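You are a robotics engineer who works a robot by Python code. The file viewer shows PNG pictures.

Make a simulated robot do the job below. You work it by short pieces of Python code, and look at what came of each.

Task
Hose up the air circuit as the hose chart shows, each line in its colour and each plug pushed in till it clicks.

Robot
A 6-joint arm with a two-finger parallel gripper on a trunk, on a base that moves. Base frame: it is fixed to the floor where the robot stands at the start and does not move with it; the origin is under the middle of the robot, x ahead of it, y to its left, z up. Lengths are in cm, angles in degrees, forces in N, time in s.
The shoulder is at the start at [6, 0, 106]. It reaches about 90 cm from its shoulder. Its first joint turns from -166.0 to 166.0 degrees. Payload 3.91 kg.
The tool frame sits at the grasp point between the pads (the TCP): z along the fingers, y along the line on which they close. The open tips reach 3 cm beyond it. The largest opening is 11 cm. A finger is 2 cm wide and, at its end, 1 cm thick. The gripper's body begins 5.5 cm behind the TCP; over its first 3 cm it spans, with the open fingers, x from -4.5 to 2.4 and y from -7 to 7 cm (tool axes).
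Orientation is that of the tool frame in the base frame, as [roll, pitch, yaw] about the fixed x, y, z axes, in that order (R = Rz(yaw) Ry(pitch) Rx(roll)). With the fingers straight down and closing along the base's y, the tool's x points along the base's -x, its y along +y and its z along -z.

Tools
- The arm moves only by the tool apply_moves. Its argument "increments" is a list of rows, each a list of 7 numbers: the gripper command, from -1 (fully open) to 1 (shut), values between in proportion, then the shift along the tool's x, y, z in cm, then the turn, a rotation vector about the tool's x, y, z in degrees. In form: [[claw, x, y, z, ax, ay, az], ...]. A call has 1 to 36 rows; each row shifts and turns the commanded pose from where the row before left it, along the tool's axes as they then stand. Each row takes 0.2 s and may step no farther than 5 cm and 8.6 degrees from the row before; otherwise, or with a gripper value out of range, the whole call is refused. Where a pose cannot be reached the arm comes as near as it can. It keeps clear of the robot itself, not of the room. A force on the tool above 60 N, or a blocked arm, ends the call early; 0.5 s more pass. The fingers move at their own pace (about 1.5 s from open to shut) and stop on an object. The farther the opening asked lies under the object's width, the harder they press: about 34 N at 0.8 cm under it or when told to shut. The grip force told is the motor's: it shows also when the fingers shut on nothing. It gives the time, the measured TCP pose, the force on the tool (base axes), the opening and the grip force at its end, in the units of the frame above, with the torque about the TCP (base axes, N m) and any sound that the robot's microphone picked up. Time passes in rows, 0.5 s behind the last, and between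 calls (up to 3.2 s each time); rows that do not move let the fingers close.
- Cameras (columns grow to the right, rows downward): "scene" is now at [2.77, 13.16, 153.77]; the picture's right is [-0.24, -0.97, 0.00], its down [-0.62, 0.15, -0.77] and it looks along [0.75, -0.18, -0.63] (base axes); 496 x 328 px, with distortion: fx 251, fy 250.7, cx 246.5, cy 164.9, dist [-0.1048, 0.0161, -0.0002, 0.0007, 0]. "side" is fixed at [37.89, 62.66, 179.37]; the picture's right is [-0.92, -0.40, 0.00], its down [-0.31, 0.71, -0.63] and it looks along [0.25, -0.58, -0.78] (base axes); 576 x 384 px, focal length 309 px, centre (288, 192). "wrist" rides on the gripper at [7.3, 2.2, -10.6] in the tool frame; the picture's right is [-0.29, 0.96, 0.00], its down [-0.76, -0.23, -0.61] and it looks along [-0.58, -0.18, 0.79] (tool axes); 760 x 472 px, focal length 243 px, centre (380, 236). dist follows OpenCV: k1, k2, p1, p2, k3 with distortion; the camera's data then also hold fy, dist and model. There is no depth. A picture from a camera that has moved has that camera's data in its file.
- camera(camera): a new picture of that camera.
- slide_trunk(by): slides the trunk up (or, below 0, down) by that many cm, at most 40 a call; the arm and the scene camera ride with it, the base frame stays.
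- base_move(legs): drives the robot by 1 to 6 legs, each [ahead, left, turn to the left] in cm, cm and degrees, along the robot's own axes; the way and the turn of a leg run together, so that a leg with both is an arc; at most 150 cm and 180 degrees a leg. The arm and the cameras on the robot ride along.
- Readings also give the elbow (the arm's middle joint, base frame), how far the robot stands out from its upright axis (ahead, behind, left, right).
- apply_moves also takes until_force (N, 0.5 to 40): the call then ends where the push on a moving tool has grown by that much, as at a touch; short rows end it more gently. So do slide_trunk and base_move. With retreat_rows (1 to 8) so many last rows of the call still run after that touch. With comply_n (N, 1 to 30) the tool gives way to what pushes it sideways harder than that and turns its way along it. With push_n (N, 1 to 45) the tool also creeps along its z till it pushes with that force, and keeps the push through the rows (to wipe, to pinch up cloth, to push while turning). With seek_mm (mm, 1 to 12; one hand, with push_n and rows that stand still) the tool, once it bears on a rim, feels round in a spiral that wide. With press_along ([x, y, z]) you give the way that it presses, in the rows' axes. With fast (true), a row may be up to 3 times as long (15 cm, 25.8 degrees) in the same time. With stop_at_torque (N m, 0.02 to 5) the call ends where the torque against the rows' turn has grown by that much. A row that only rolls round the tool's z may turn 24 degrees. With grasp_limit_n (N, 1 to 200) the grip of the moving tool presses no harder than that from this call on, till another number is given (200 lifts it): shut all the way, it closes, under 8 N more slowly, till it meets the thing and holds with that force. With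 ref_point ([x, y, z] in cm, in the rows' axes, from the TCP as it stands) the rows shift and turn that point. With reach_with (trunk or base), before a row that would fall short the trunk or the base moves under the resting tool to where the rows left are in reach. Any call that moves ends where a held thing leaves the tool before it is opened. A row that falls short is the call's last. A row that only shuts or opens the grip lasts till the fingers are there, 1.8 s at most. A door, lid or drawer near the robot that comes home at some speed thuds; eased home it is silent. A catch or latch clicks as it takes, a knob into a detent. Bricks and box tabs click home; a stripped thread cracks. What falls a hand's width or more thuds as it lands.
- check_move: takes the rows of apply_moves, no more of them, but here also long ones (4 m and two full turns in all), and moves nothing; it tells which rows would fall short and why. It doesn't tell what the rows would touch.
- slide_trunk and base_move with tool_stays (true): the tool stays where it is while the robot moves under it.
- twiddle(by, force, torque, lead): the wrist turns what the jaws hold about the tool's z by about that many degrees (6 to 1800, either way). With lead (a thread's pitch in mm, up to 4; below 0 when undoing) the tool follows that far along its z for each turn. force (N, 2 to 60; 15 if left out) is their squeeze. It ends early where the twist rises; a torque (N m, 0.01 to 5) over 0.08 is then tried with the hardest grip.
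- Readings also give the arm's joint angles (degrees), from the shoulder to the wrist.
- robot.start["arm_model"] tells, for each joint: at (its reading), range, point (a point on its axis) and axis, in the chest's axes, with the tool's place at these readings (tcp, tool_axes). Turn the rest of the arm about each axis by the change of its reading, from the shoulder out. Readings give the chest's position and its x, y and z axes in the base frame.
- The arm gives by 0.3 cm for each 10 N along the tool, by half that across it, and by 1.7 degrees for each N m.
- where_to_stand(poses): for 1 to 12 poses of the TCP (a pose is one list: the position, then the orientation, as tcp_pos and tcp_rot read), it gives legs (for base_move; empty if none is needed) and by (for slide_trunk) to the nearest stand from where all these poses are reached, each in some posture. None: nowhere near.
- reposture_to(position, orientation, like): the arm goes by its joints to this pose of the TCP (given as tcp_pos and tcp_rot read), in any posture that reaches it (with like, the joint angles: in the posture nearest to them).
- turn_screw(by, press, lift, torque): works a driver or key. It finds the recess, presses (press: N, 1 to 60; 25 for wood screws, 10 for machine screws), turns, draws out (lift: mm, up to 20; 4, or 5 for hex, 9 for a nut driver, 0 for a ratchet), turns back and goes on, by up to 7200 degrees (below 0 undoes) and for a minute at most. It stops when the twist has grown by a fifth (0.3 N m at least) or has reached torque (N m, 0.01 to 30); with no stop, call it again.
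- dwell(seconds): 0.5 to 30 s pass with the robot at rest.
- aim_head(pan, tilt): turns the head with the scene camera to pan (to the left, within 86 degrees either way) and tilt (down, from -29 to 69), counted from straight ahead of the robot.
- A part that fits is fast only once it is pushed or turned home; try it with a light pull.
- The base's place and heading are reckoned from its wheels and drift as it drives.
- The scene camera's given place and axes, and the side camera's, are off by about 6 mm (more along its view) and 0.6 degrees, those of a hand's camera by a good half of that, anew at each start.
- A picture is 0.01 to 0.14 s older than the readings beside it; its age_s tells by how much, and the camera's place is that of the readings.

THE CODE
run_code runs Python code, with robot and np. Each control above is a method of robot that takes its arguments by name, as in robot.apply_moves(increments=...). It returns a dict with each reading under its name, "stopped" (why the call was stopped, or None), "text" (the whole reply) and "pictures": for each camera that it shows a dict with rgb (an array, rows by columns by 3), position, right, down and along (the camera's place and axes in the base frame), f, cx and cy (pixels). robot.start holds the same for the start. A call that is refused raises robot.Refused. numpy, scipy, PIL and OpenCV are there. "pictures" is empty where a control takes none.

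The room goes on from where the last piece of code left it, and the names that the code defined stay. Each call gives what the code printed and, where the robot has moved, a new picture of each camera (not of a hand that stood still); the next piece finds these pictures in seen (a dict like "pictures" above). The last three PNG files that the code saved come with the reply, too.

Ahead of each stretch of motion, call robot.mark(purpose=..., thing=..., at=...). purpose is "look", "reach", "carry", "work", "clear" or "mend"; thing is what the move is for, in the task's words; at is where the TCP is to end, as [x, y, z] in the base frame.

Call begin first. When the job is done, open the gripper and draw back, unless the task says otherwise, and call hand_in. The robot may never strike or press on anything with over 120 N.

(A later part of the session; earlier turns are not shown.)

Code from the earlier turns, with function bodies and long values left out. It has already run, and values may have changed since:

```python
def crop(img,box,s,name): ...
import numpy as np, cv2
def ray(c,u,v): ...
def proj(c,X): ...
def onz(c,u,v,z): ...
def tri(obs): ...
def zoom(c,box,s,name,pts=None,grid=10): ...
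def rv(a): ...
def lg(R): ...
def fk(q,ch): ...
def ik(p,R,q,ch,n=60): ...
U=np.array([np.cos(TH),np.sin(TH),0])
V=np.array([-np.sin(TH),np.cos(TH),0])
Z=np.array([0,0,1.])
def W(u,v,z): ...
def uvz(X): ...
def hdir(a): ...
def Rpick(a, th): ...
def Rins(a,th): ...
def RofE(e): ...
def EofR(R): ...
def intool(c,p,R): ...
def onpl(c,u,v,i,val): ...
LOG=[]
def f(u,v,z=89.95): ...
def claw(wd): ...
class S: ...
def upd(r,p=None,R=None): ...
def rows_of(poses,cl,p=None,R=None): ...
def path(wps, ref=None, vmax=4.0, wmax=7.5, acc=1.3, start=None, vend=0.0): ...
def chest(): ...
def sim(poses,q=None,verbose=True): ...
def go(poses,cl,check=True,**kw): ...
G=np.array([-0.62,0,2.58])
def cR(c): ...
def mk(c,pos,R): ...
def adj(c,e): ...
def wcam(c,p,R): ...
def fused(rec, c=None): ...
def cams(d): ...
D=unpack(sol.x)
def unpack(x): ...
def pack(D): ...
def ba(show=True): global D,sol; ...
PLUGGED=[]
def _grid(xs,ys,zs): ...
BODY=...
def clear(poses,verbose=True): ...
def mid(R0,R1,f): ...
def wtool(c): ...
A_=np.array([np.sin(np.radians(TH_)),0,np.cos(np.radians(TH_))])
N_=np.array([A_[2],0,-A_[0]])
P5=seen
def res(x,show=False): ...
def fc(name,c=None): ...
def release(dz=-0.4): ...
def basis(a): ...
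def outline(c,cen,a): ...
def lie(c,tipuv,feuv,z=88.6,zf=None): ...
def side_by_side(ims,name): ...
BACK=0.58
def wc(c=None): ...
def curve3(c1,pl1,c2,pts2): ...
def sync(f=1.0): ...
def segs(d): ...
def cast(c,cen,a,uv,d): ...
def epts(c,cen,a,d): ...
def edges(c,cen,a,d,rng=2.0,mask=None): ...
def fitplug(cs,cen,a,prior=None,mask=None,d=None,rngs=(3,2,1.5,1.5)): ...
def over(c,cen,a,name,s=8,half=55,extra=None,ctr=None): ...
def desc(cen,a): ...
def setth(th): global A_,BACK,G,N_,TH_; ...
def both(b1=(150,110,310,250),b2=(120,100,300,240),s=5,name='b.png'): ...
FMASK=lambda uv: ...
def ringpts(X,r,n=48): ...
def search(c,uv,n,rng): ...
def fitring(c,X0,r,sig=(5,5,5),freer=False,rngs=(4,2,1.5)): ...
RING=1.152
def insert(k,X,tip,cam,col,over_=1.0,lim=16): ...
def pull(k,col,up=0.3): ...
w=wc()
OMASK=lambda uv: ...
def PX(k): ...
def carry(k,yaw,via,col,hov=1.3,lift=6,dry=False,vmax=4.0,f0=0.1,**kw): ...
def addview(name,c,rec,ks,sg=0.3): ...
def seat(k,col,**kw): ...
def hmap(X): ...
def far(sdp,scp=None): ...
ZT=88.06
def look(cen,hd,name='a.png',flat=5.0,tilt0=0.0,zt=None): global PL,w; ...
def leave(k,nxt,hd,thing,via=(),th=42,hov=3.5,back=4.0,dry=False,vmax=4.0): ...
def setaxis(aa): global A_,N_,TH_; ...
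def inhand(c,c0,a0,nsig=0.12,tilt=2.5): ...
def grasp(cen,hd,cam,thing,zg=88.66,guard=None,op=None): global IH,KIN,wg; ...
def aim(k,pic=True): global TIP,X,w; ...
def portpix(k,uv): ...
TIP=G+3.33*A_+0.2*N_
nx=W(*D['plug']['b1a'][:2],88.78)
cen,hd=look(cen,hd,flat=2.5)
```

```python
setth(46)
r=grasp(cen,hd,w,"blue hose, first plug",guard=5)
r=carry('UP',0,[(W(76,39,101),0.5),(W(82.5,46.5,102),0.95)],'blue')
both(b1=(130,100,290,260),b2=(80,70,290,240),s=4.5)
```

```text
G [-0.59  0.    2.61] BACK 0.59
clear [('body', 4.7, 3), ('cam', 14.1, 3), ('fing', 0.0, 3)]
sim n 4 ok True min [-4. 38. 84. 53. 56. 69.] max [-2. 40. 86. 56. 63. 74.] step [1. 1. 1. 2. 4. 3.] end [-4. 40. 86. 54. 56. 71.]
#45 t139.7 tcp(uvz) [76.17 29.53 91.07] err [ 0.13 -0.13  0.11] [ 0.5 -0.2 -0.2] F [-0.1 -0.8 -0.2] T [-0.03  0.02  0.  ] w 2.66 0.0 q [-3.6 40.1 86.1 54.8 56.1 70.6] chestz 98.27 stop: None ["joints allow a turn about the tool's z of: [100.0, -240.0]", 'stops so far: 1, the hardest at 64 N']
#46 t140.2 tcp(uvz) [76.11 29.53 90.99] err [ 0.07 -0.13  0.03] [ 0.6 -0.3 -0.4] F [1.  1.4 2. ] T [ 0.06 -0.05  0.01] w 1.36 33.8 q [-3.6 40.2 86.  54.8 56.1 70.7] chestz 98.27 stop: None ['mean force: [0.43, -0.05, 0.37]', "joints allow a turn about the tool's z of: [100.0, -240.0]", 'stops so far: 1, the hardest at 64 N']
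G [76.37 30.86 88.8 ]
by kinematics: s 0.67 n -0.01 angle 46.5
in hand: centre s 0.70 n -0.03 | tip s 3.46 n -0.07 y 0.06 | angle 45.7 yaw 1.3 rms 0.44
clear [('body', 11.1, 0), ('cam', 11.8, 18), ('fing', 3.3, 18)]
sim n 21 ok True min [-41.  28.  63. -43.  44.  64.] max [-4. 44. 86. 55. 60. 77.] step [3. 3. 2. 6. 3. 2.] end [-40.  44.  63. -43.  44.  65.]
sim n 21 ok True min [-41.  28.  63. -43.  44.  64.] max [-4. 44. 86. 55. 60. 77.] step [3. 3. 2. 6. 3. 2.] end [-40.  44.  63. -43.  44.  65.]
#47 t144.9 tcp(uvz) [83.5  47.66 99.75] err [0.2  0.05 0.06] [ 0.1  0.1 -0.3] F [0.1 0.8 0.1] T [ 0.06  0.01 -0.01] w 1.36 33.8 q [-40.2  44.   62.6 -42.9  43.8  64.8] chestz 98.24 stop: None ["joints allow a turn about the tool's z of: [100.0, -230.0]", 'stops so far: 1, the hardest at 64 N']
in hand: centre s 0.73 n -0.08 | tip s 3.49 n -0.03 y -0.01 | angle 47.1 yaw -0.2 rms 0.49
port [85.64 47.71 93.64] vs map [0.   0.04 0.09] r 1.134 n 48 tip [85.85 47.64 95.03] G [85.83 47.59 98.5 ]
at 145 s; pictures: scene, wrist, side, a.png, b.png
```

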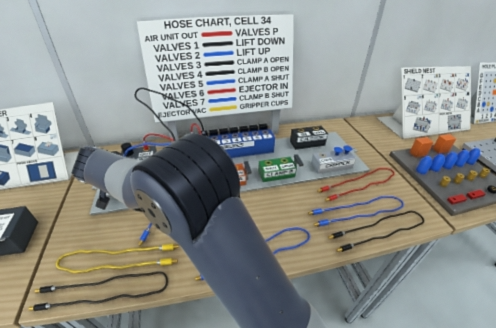

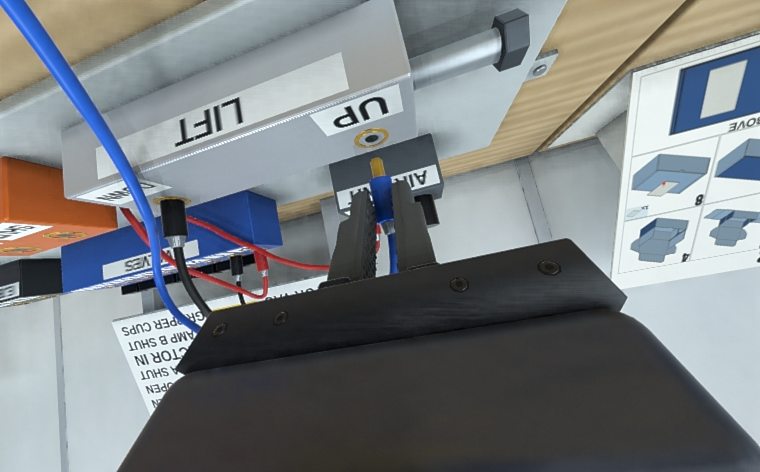

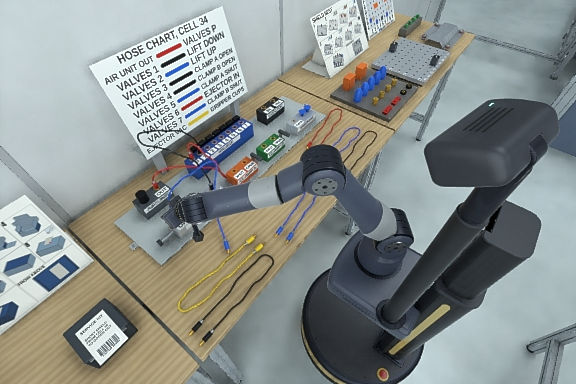

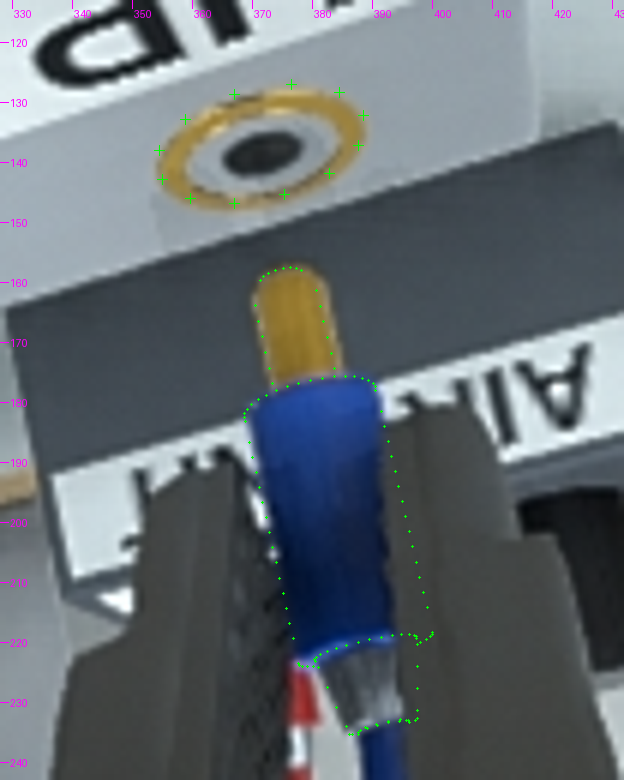

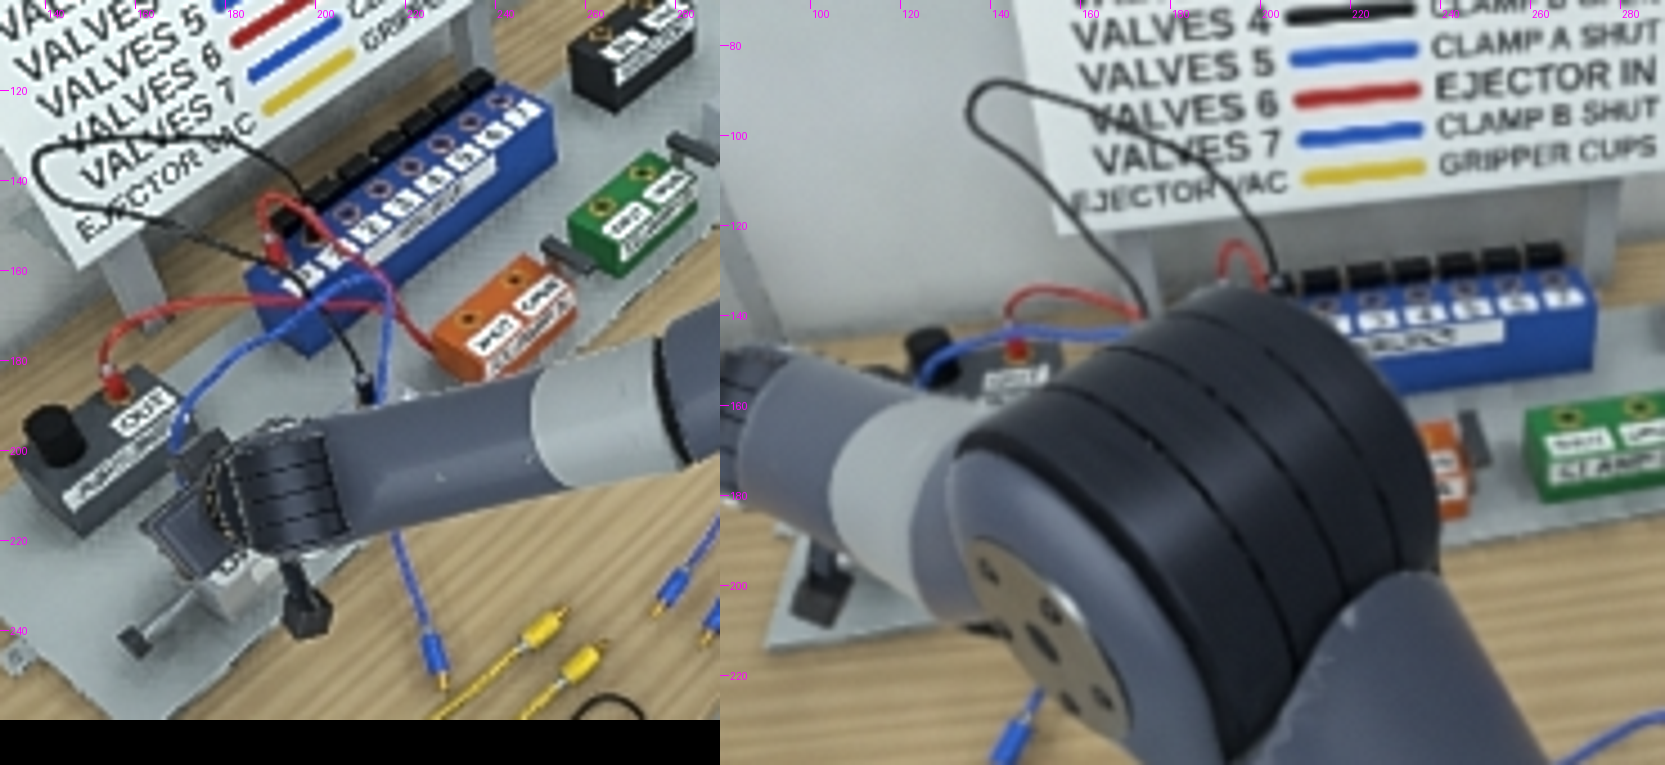

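```python
TIP=TIP+0.07*N_
r=seat('UP','blue',over_=0.8)
both(b1=(200,215,260,275),b2=(115,195,175,255),s=12)
```

```text
shift [-0.19  0.07  0.  ] height 1.38
sim n 13 ok True min [-40.  44.  63. -47.  40.  65.] max [-40.  46.  66. -43.  44.  70.] step [0. 0. 1. 1. 1. 1.] end [-40.  46.  66. -47.  40.  70.]
#48 t147.7 tcp(uvz) [82.99 47.63 97.01] err [-0.12 -0.05  0.9 ] [ 0.1 -0.7 -0.4] F [-4.7 -1.7 15.3] T [-0.14 -0.17  0.  ] w 1.36 33.3 q [-40.5  45.7  65.2 -47.1  40.8  70.2] chestz 98.18 stop: None ["joints allow a turn about the tool's z of: [100.0, -240.0]", 'heard: snap', 'stops so far: 1, the hardest at 64 N']
short of seat by -0.08
#49 t148.7 tcp(uvz) [83.22 47.71 97.13] err [ 0.11  0.03 -0.13] [ 0.   0.4 -0.2] F [-2.7  2.4 -5. ] T [0.13 0.19 0.08] w 1.36 34.3 q [-40.3  45.4  64.8 -45.   41.3  68. ] chestz 98.26 stop: None ["joints allow a turn about the tool's z of: [100.0, -240.0]", 'stops so far: 1, the hardest at 64 N']
rose by 0.12
at 149 s; pictures: scene, wrist, side, a.png, b.png
```

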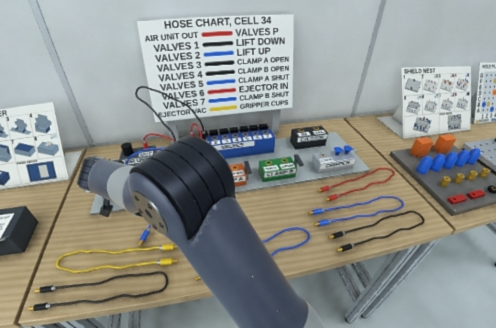

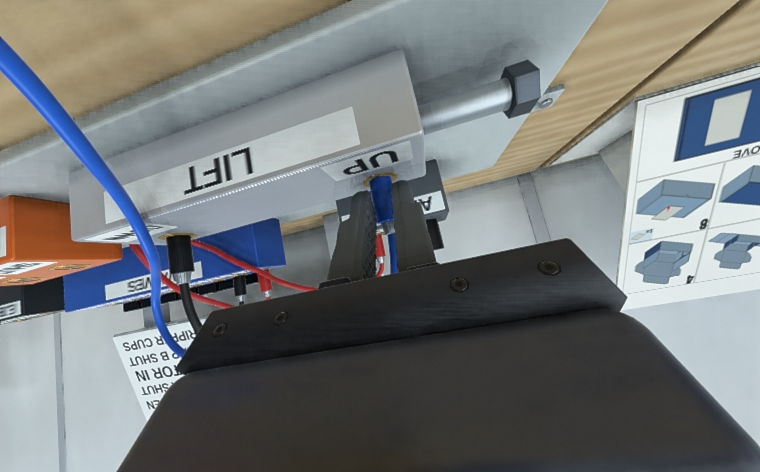

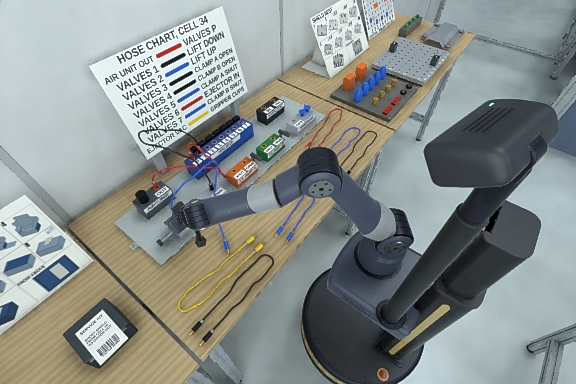

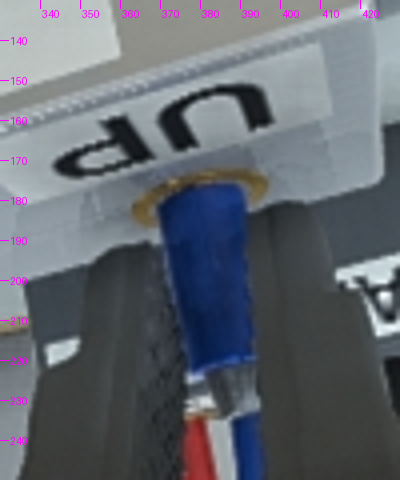

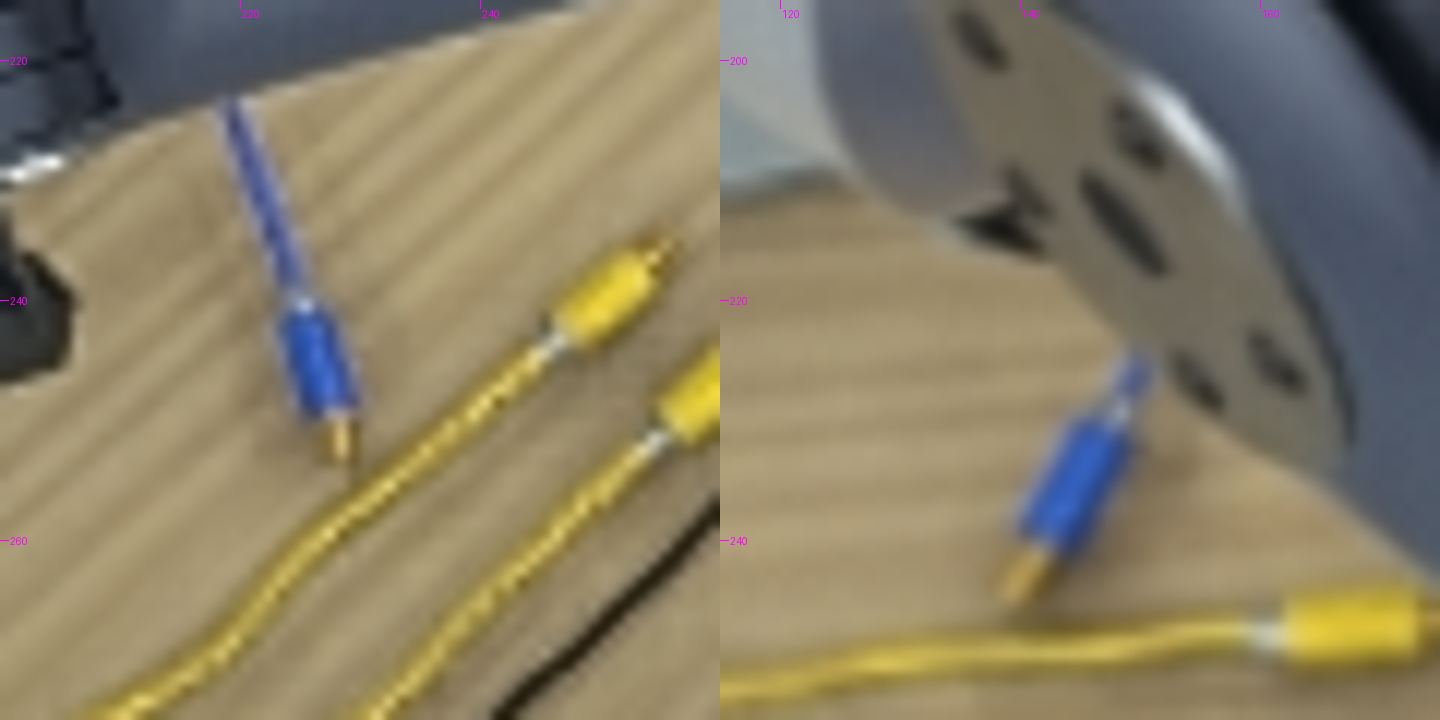

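```python
def fc(name,c=None):
    c=seen[name] if c is None else c
    if name=='side': return adj(c,D['side']+D['pn']['sd'])
    cc=dict(cams(D)['sc1']); cc['rgb']=c['rgb']; return cc
nx,hd=far([(228.6,253.3),(224.9,239.3)],[(139.7,244.8),(149,228)])
_=far([(254.5,236),(245.3,244.3)],[(177,246),(159.5,247.5)])
print(D['plug']['ya'])
```

```text
tri [65.93 44.75 87.96] [69.9  42.16 89.34] [0.0, 0.0] [0.08, 0.08]
side centre [68.02 43.37 88.8 ] heading 147.1 tilt(tip down) 1.1 5.4
scene centre [68.1  43.29 88.8 ] heading 156.4 tilt(tip down) 1.0 5.5
tri [63.47 34.83 88.08] [63.52 39.27 88.69] [0.03, 0.03] [0.02, 0.02]
side centre [63.3  37.47 88.81] heading -93.9 tilt(tip down) 1.4 4.24
scene centre [63.25 37.22 88.81] heading -94.9 tilt(tip down) 1.3 4.52
[ 63.23490796  37.11049624 -96.52997494]
at 149 s; pictures: none, as the robot has not moved
```

```python
nx=W(67.9,43.4,89.1)
r=leave('UP',nx,148,"blue hose, second plug",via=[(W(76,46.5,102),0.45),(W(69.5,43.5,97),0.92)],th=56)
w=wc();zoom(w,(335,140,435,280),6,'a.png')
both(b1=(130,120,290,270),b2=(100,100,260,260),s=4.5)
```

```text
G [-0.5   0.    2.66] BACK 0.6
clear [('body', 10.3, 14), ('cam', 11.1, 0), ('fing', 2.6, 0)]
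sim n 16 ok True min [-43.  37.  47. -46.  41.  52.] max [-25.  49.  69.  28.  96.  69.] step [ 2.  4.  4. 10.  7.  6.] end [-25.  49.  56.  28.  94.  54.]
#50 t149.4 tcp(uvz) [83.11 47.49 97.05] err [-0.   -0.2   0.14] [ 0.5 -0.1 -0.3] F [-0.9  0.6 -0.6] T [ 0.01 -0.01  0.  ] w 2.55 0.0 q [-40.2  45.3  65.4 -45.8  40.5  69. ] chestz 98.29 stop: None ["joints allow a turn about the tool's z of: [100.0, -240.0]", 'stops so far: 1, the hardest at 64 N']
sim n 16 ok True min [-43.  37.  47. -46.  40.  52.] max [-25.  49.  69.  28.  96.  69.] step [ 2.  4.  4. 10.  7.  6.] end [-25.  49.  56.  28.  94.  54.]
#51 t152.9 tcp(uvz) [69.57 42.52 95.13] err [0.24 0.01 0.05] [ 0.4  0.1 -0.2] F [ 0.1 -0.3 -0.7] T [-0.02  0.01 -0.03] w 2.55 0.0 q [-24.5  49.4  56.3  28.5  93.8  53.8] chestz 98.25 stop: None ["joints allow a turn about the tool's z of: [110.0, -220.0]", 'stops so far: 1, the hardest at 64 N']
at 153 s; pictures: scene, wrist, side, a.png, b.png
```

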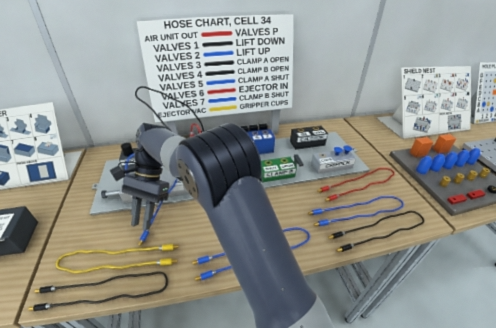

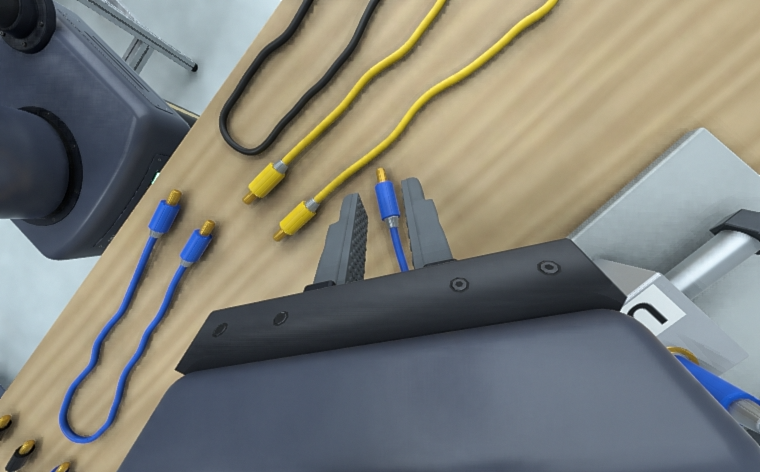

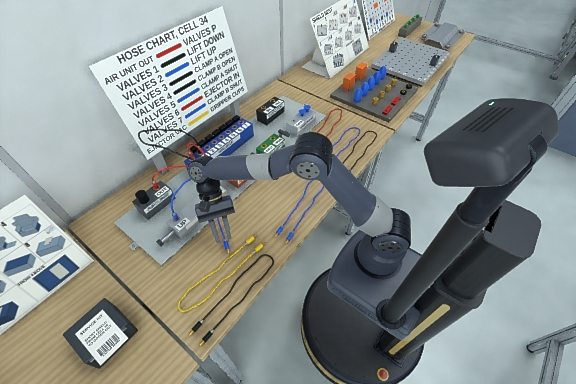

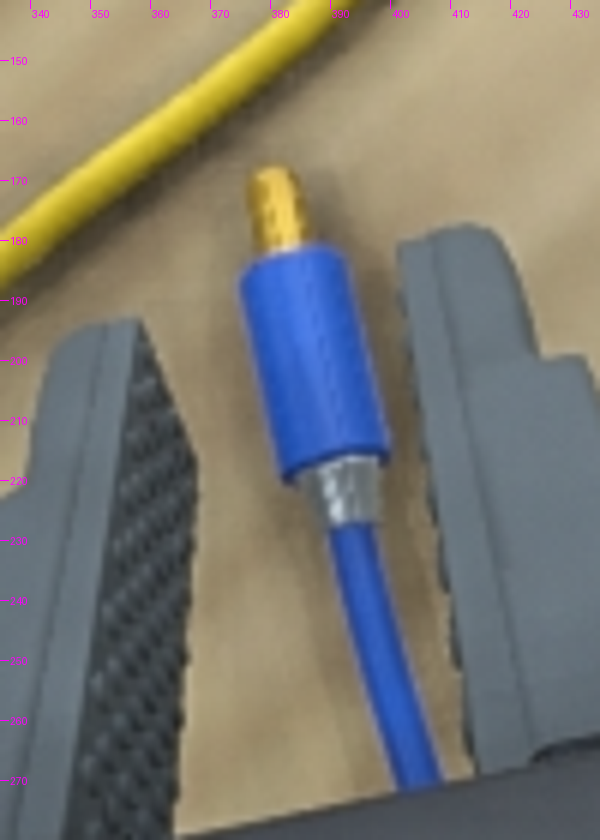

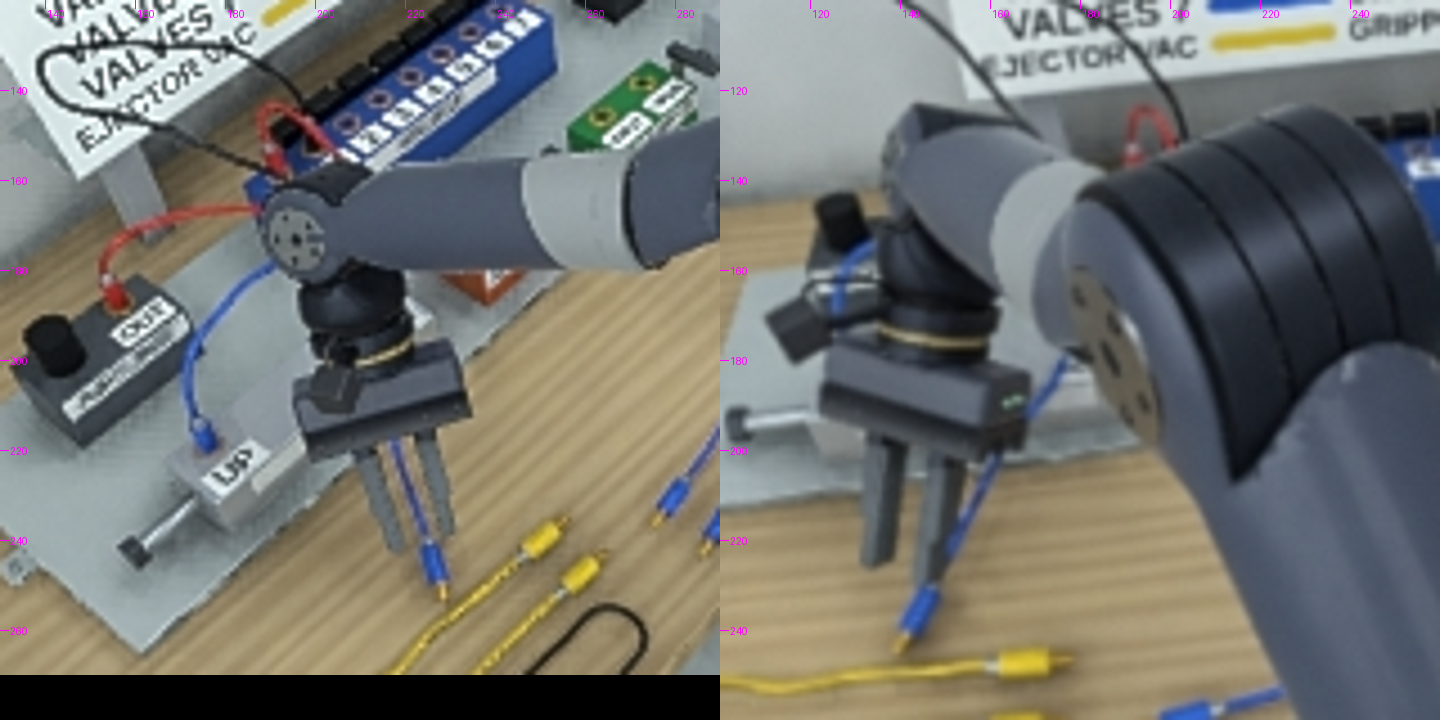

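```python
def lowest(cc,aa):
    cs=np.sqrt(1-aa[2]**2)
    return min(cc[2]+1.33*aa[2]-0.72*cs,cc[2]-1.38*aa[2]-0.72*cs,cc[2]+2.68*aa[2]-0.32*cs)
def look(cen,hd,name='a.png',flat=5.0,tilt0=0.0,zt=None,px=None):
    global w,PL
    zt=ZT if zt is None else zt
    w=wc();t=np.radians(tilt0);a=hdir(hd)*np.cos(t)-Z*np.sin(t)
    cen=cen.copy();cen[2]+=zt-lowest(cen,a)
    if px:
        A=onz(w,*px[0],(cen+2.76*a)[2]);B=onz(w,*px[1],(cen-2.22*a)[2]);a=(A-B)/np.linalg.norm(A-B);cen=(A+B)/2-0.27*a
    pr=lambda cc,aa: np.array([(lowest(cc,aa)-zt)/0.08,(np.arcsin(aa[2])+t)/np.radians(flat)])
    best=None
    for du,dv in ([(0,0)] if px else [(0,0),(0.4,0),(-0.4,0),(0,0.4),(0,-0.4),(0.8,0),(-0.8,0)]):
        cc,aa,rms,E=fitplug(w,cen+du*np.cross(a,Z)+dv*a*[1,1,0],a,prior=pr,rngs=(4,3,2,1.5,1.5),mask=OMASK)
        sc=(E[0][0]*E[0][3]).sum()/(0.4+rms)
        if best is None or sc>best[0]: best=(sc,cc,aa,rms,E)
    sc,cc,aa,rms,E=best
    print(desc(cc,aa),'rms',round(rms,2),'n',E[0][0].sum())
    c2,a2,rms,E=fitplug(w,cc,aa,rngs=(1.5,1.5),mask=OMASK); print(' free:',desc(c2,a2),'rms',round(rms,2))
    over(w,cc,aa,name,s=6); PL=(cc,aa)
    return cc,float(np.degrees(np.arctan2(aa@V,aa@U)))
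cen,hd=look(nx,148,tilt0=13,flat=8,px=[(380.6,169),(393.5,228.5)])
for c_,uvs in ((fc('side'),[(228.6,253.3),(224.9,239.3)]),(fc('scene'),[(139.7,244.8),(149,228)])):
    print(proj(c_,[PL[0]+2.76*PL[1],PL[0]-2.22*PL[1]]).round(1),uvs)
```

```text
centre [67.89 43.33 89.01] heading 149.9 tilt(tip down) 14.3 rms 0.43 n 76
 free: centre [67.86 43.32 88.84] heading 149.7 tilt(tip down) 13.3 rms 0.41
[[229.4 253.2]
 [224.8 239.2]] [(228.6, 253.3), (224.9, 239.3)]
[[139.5 245.1]
 [148.4 228.3]] [(139.7, 244.8), (149, 228)]
at 153 s; pictures: a.png
```

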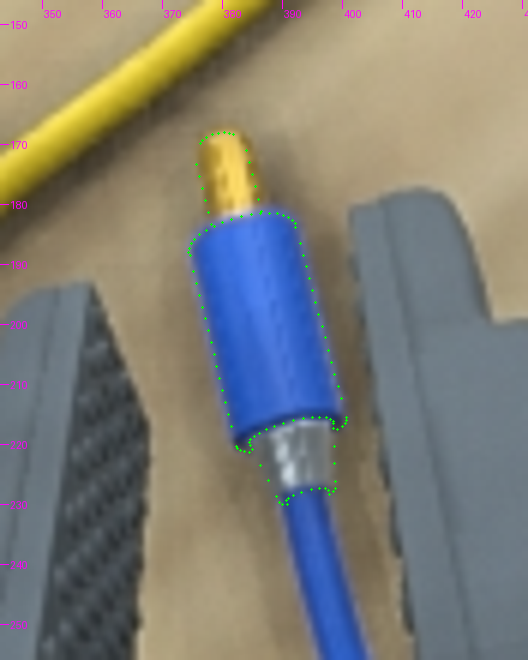

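```python
r=grasp(cen,hd,w,"blue hose, second plug",zg=88.85)
r=carry('V2',12,[(W(70,37,106),0.6),(W(80,22,109),0.95),(W(96,18,106),1.0)],'blue',f0=0.15)
both(b1=(130,80,300,240),b2=(100,60,300,220),s=4.5)
```

```text
clear [('body', 6.5, 3), ('cam', 15.3, 3), ('fing', 0.2, 3)]
sim n 6 ok True min [-25.  49.  56.  27.  90.  51.] max [-24.  52.  58.  28.  94.  54.] step [1. 1. 1. 1. 2. 2.] end [-25.  52.  58.  27.  90.  51.]
#52 t154.6 tcp(uvz) [69.46 42.65 91.24] err [ 0.28  0.16 -0.04] [-0.  -0.1 -0.1] F [ 0.  -0.6  0. ] T [-0.01 -0.   -0.01] w 1.35 34.3 q [-25.   52.5  57.6  27.2  90.7  50.6] chestz 98.25 stop: None ['mean force: [0.06, -0.12, 0.12]', "joints allow a turn about the tool's z of: [120.0, -220.0]", 'stops so far: 1, the hardest at 64 N']
G [68.52 43.09 88.78]
by kinematics: s 0.59 n 0.39 angle 41.9
in hand: centre s 0.55 n 0.44 | tip s 3.31 n 0.40 y -0.02 | angle 41.1 yaw -0.1 rms 0.48
clear [('body', 12.2, 18), ('cam', 9.9, 18), ('fing', 3.4, 18)]
sim n 21 ok True min [-31.  12.  48.  -5.  42. -13.] max [-3. 52. 84. 27. 91. 51.] step [5. 6. 7. 4. 7. 9.] end [ -4.  49.  48.   8.  42. -12.]
sim n 21 ok True min [-31.  12.  48.  -5.  42. -13.] max [-3. 52. 84. 27. 91. 51.] step [5. 6. 7. 4. 7. 9.] end [ -4.  49.  48.   8.  42. -12.]
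#53 t159.4 tcp(uvz) [ 98.83  18.82 102.22] err [-0.03 -0.09 -0.04] [ 0.   0.1 -0. ] F [0.4 0.3 0.1] T [-0.   -0.02 -0.02] w 1.35 34.0 q [ -3.4  48.8  47.6   8.   42.6 -12. ] chestz 98.25 stop: None ["joints allow a turn about the tool's z of: [180.0, -160.0]", 'stops so far: 1, the hardest at 64 N']
in hand: centre s 0.61 n 0.38 | tip s 3.37 n 0.41 y 0.10 | angle 42.3 yaw 1.3 rms 0.48
port [100.54  19.35  95.98] vs map [-0.   0.1 -0. ] r 1.16 n 48 tip [100.55  19.15  97.36] G [100.97  19.18 100.69]
at 159 s; pictures: scene, wrist, side, a.png, b.png
```

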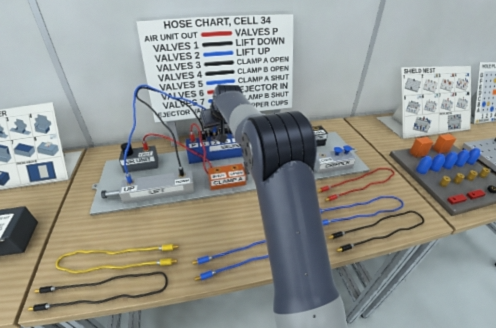

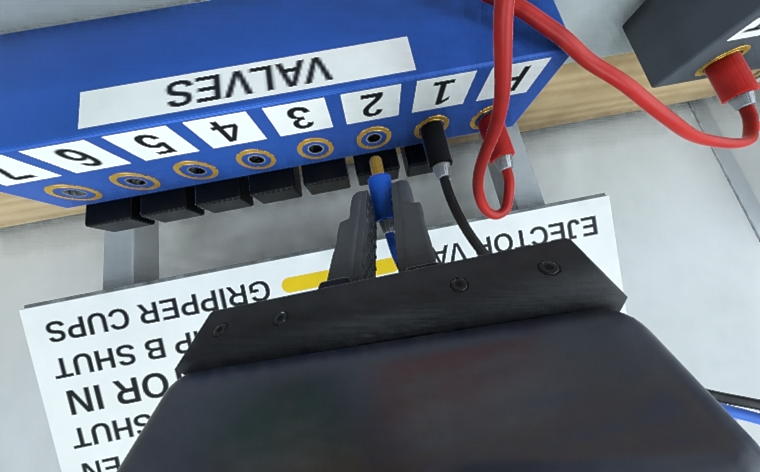

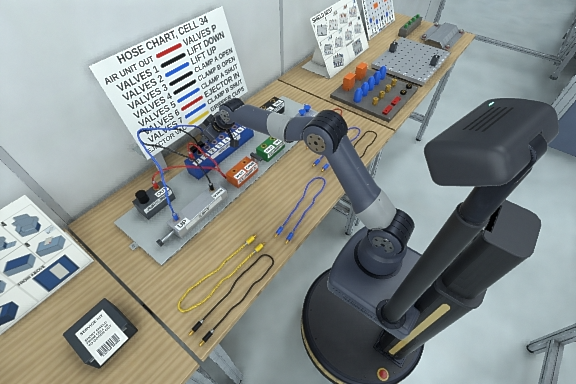

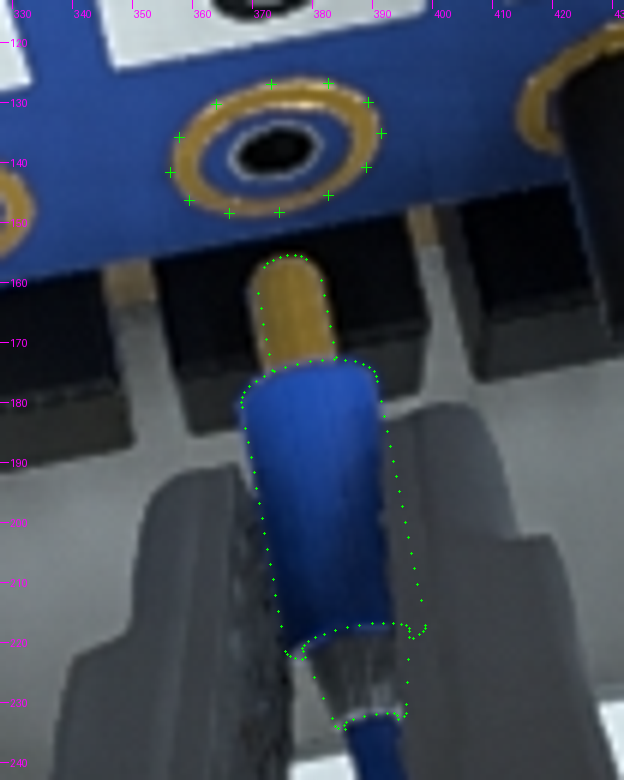

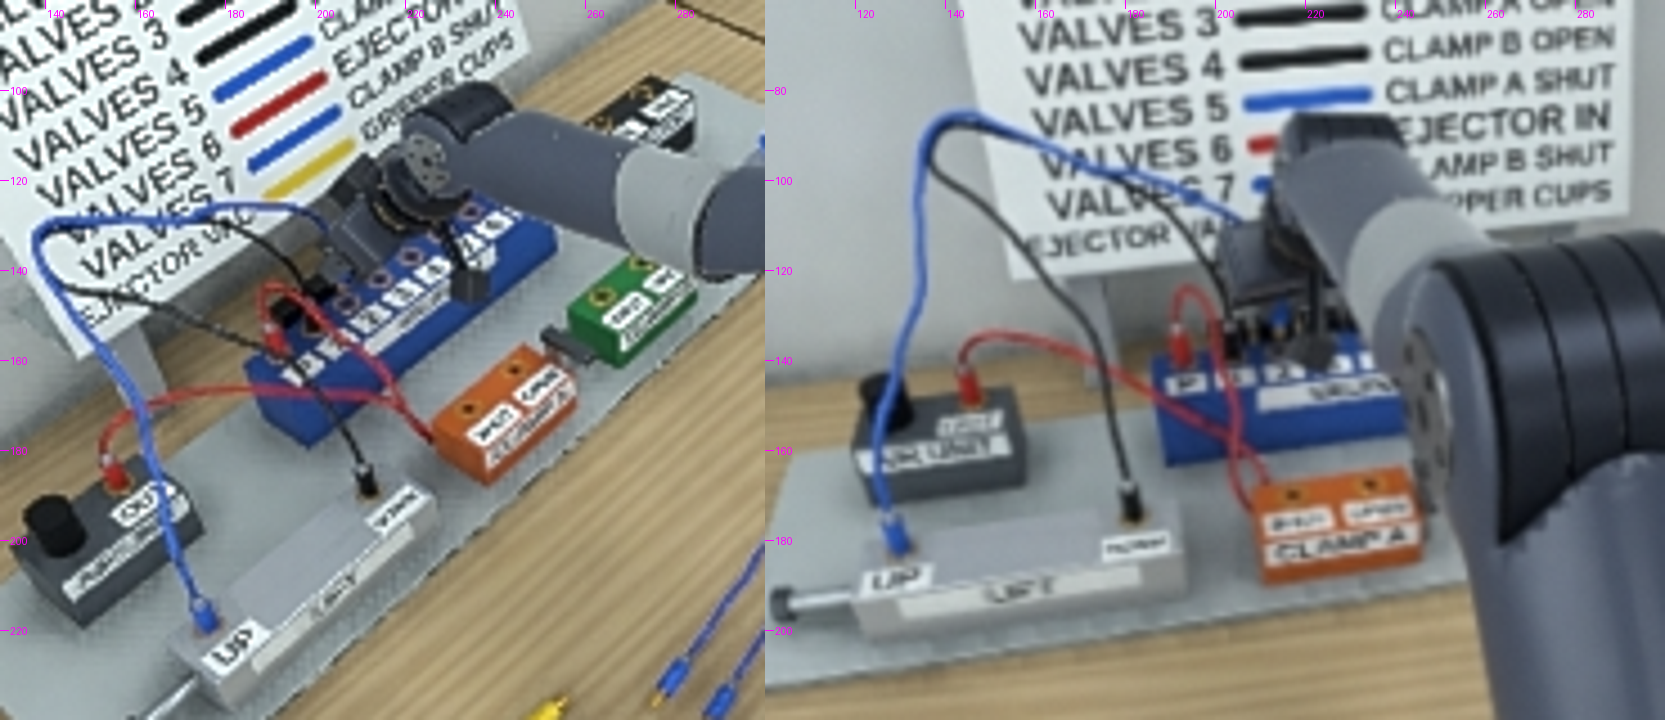

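```python
TIP[1]=0.09
r=seat('V2','blue',over_=0.9)
```

```text
shift [-0.05  0.15  0.  ] height 1.37
sim n 13 ok True min [ -4.  49.  48.   8.  37. -13.] max [ -3.  50.  51.   9.  43. -12.] step [0. 0. 1. 0. 1. 0.] end [ -4.  50.  51.   9.  37. -13.]
#54 t161.7 tcp(uvz) [ 98.86  18.81 101.01] err [0. 0. 0.] [0. 0. 0.] F [-0.7  0.3  2.1] T [ 0.02 -0.    0.02] w 1.29 34.2 q [ -3.4  49.1  49.7   8.9  39.5 -12.9] chestz 98.24 stop: stopped in row 9: the force on the tool changed by as much as was asked; the commanded pose now lies on the row's line, as far along as the tool got ["joints allow a turn about the tool's z of: [180.0, -160.0]", 'stops so far: 1, the hardest at 64 N', "stopped in row 9: the force on the tool changed by as much as was asked; the commanded pose now lies on the row's line, as far along as the tool got"]
short of seat by 1.42
at 162 s; pictures: scene, wrist, side, a.png
```

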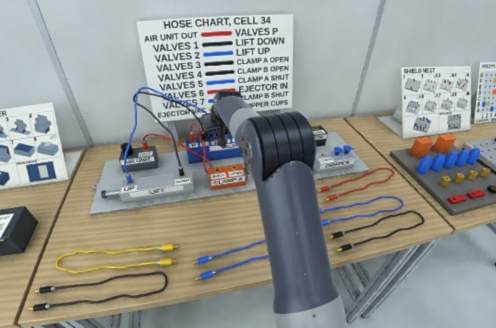

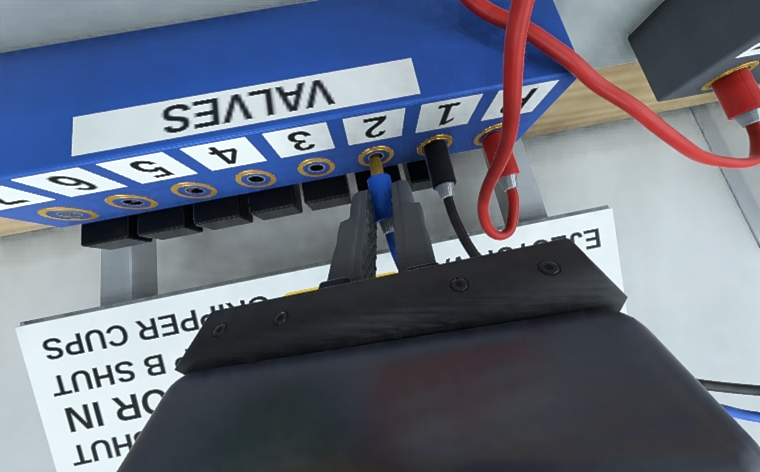

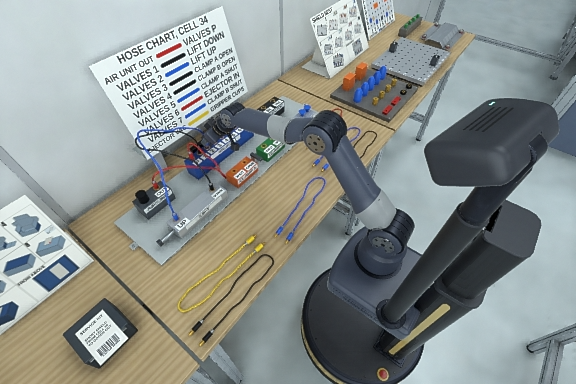

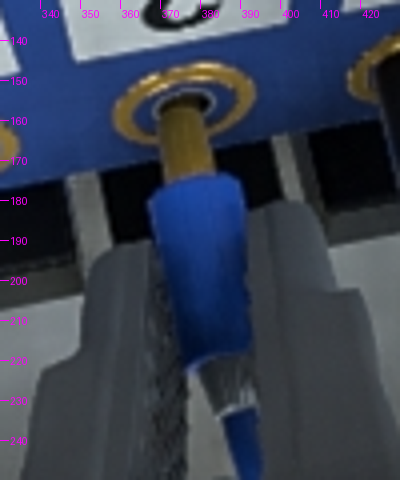

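```python
w=wc()
cc,aa,tip=inhand(w,*KIN)
X,rr,n=fitring(w,PX('V2'),RING,sig=(0.004,0.3,0.3),rngs=(5,3,2,1.5),freer=True)
pf,Rf=fused(LOG[-1],w['raw'])
print(uvz(X).round(2),rr,'tip',uvz(pf+Rf@tip).round(2),'G',uvz(pf+Rf@G).round(2),proj(w,X),proj(wtool(w),tip))
side_by_side([zoom(w,(352,138,400,186),16,None,grid=5),zoom(P5['wrist'] if False else seen['wrist'],(352,138,400,186),16,None,grid=5,pts=np.vstack([proj(w,ringpts(X,0.36,12)),proj(w,ringpts(pf+Rf@tip,0.24,8))]))],'a.png')
```

```text
in hand: centre s 0.65 n 0.29 | tip s 3.39 n 0.62 y 0.08 | angle 48.5 yaw 1.7 rms 0.50
[100.54  19.36  96.05] 1.1542096230074796 tip [100.46  19.28  96.  ] G [101.04  19.31  99.4 ] [376.07923118 156.83824004] [374.66408677 155.74939749]
at 162 s; pictures: a.png
```

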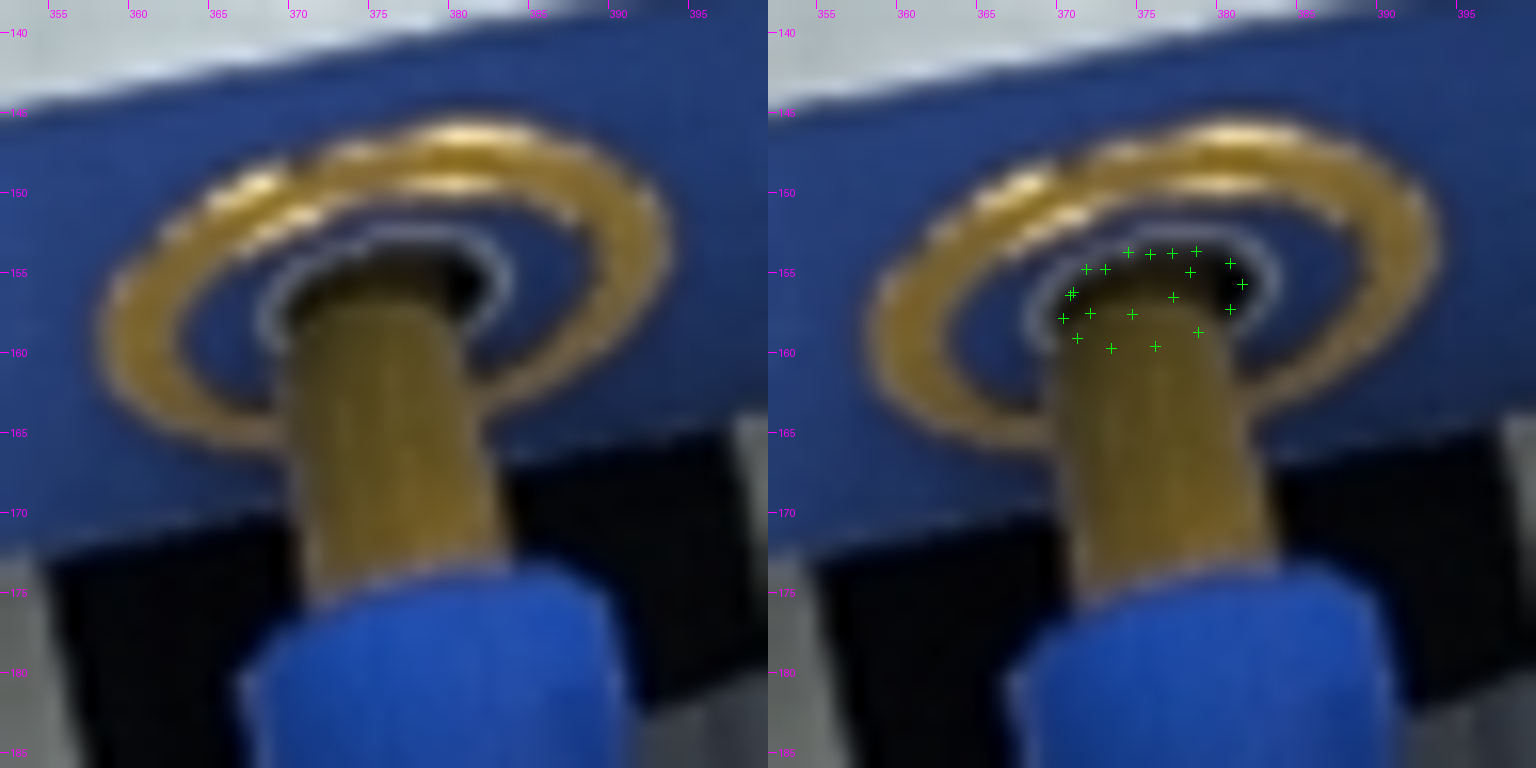

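```python
S.p=S.seat.copy();S.p[2]=S.pm[2]-0.1
yv=S.R[:,1]; d=0.15*yv-0.04*U
S.seat=S.seat+d; S.seat[2]=S.pm[2]-1.40; S.seatm=S.pm[2]-1.40
robot.mark(purpose="work",thing="blue hose plug into VALVES 2",at=list(S.seat))
ps=[(S.p+0.6*d+Z*0.15,S.R),(S.p+d+Z*0.1,S.R)]+[(S.p+d-Z*z,S.R) for z in (0.05,0.25,0.5,0.75,1.0,1.25,1.5,1.75,2.0,2.2)]
R_=S.R.copy();r=go(ps,1.0,until_force=16)
print('short',round(S.pm[2]-S.seatm,2))
if 'snap' in r['text'] and not r['stopped']: r=pull('V2','blue',up=0.35);PLUGGED.append('V2')
zoom(wc(),(330,130,430,250),4,'a.png')
```

```text
sim n 12 ok True min [ -4.  49.  49.   8.  37. -13.] max [ -3.  50.  51.   9.  41. -12.] step [1. 0. 0. 1. 1. 1.] end [ -4.  50.  51.   9.  37. -13.]
#55 t164.4 tcp(uvz) [98.7  18.9  99.56] err [-0.04 -0.3   0.85] [ 0.3 -0.8 -0.2] F [-4.  -0.7 13.9] T [ 0.02 -0.05  0.04] w 1.29 34.1 q [ -3.5  49.7  51.5   9.5  37.3 -13.5] chestz 98.27 stop: None ["joints allow a turn about the tool's z of: [180.0, -160.0]", 'heard: snap', 'stops so far: 1, the hardest at 64 N']
short -0.05
#56 t165.4 tcp(uvz) [98.61 18.89 99.64] err [-0.13 -0.31 -0.32] [ 0.2  0.5 -0. ] F [-6.6  0.3 -2.9] T [-0.03  0.26  0.01] w 1.29 34.1 q [ -3.5  49.8  50.3   8.8  39.3 -12.8] chestz 98.28 stop: None ["joints allow a turn about the tool's z of: [180.0, -160.0]", 'stops so far: 1, the hardest at 64 N']
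rose by 0.08
at 165 s; pictures: scene, wrist, side, a.png
```

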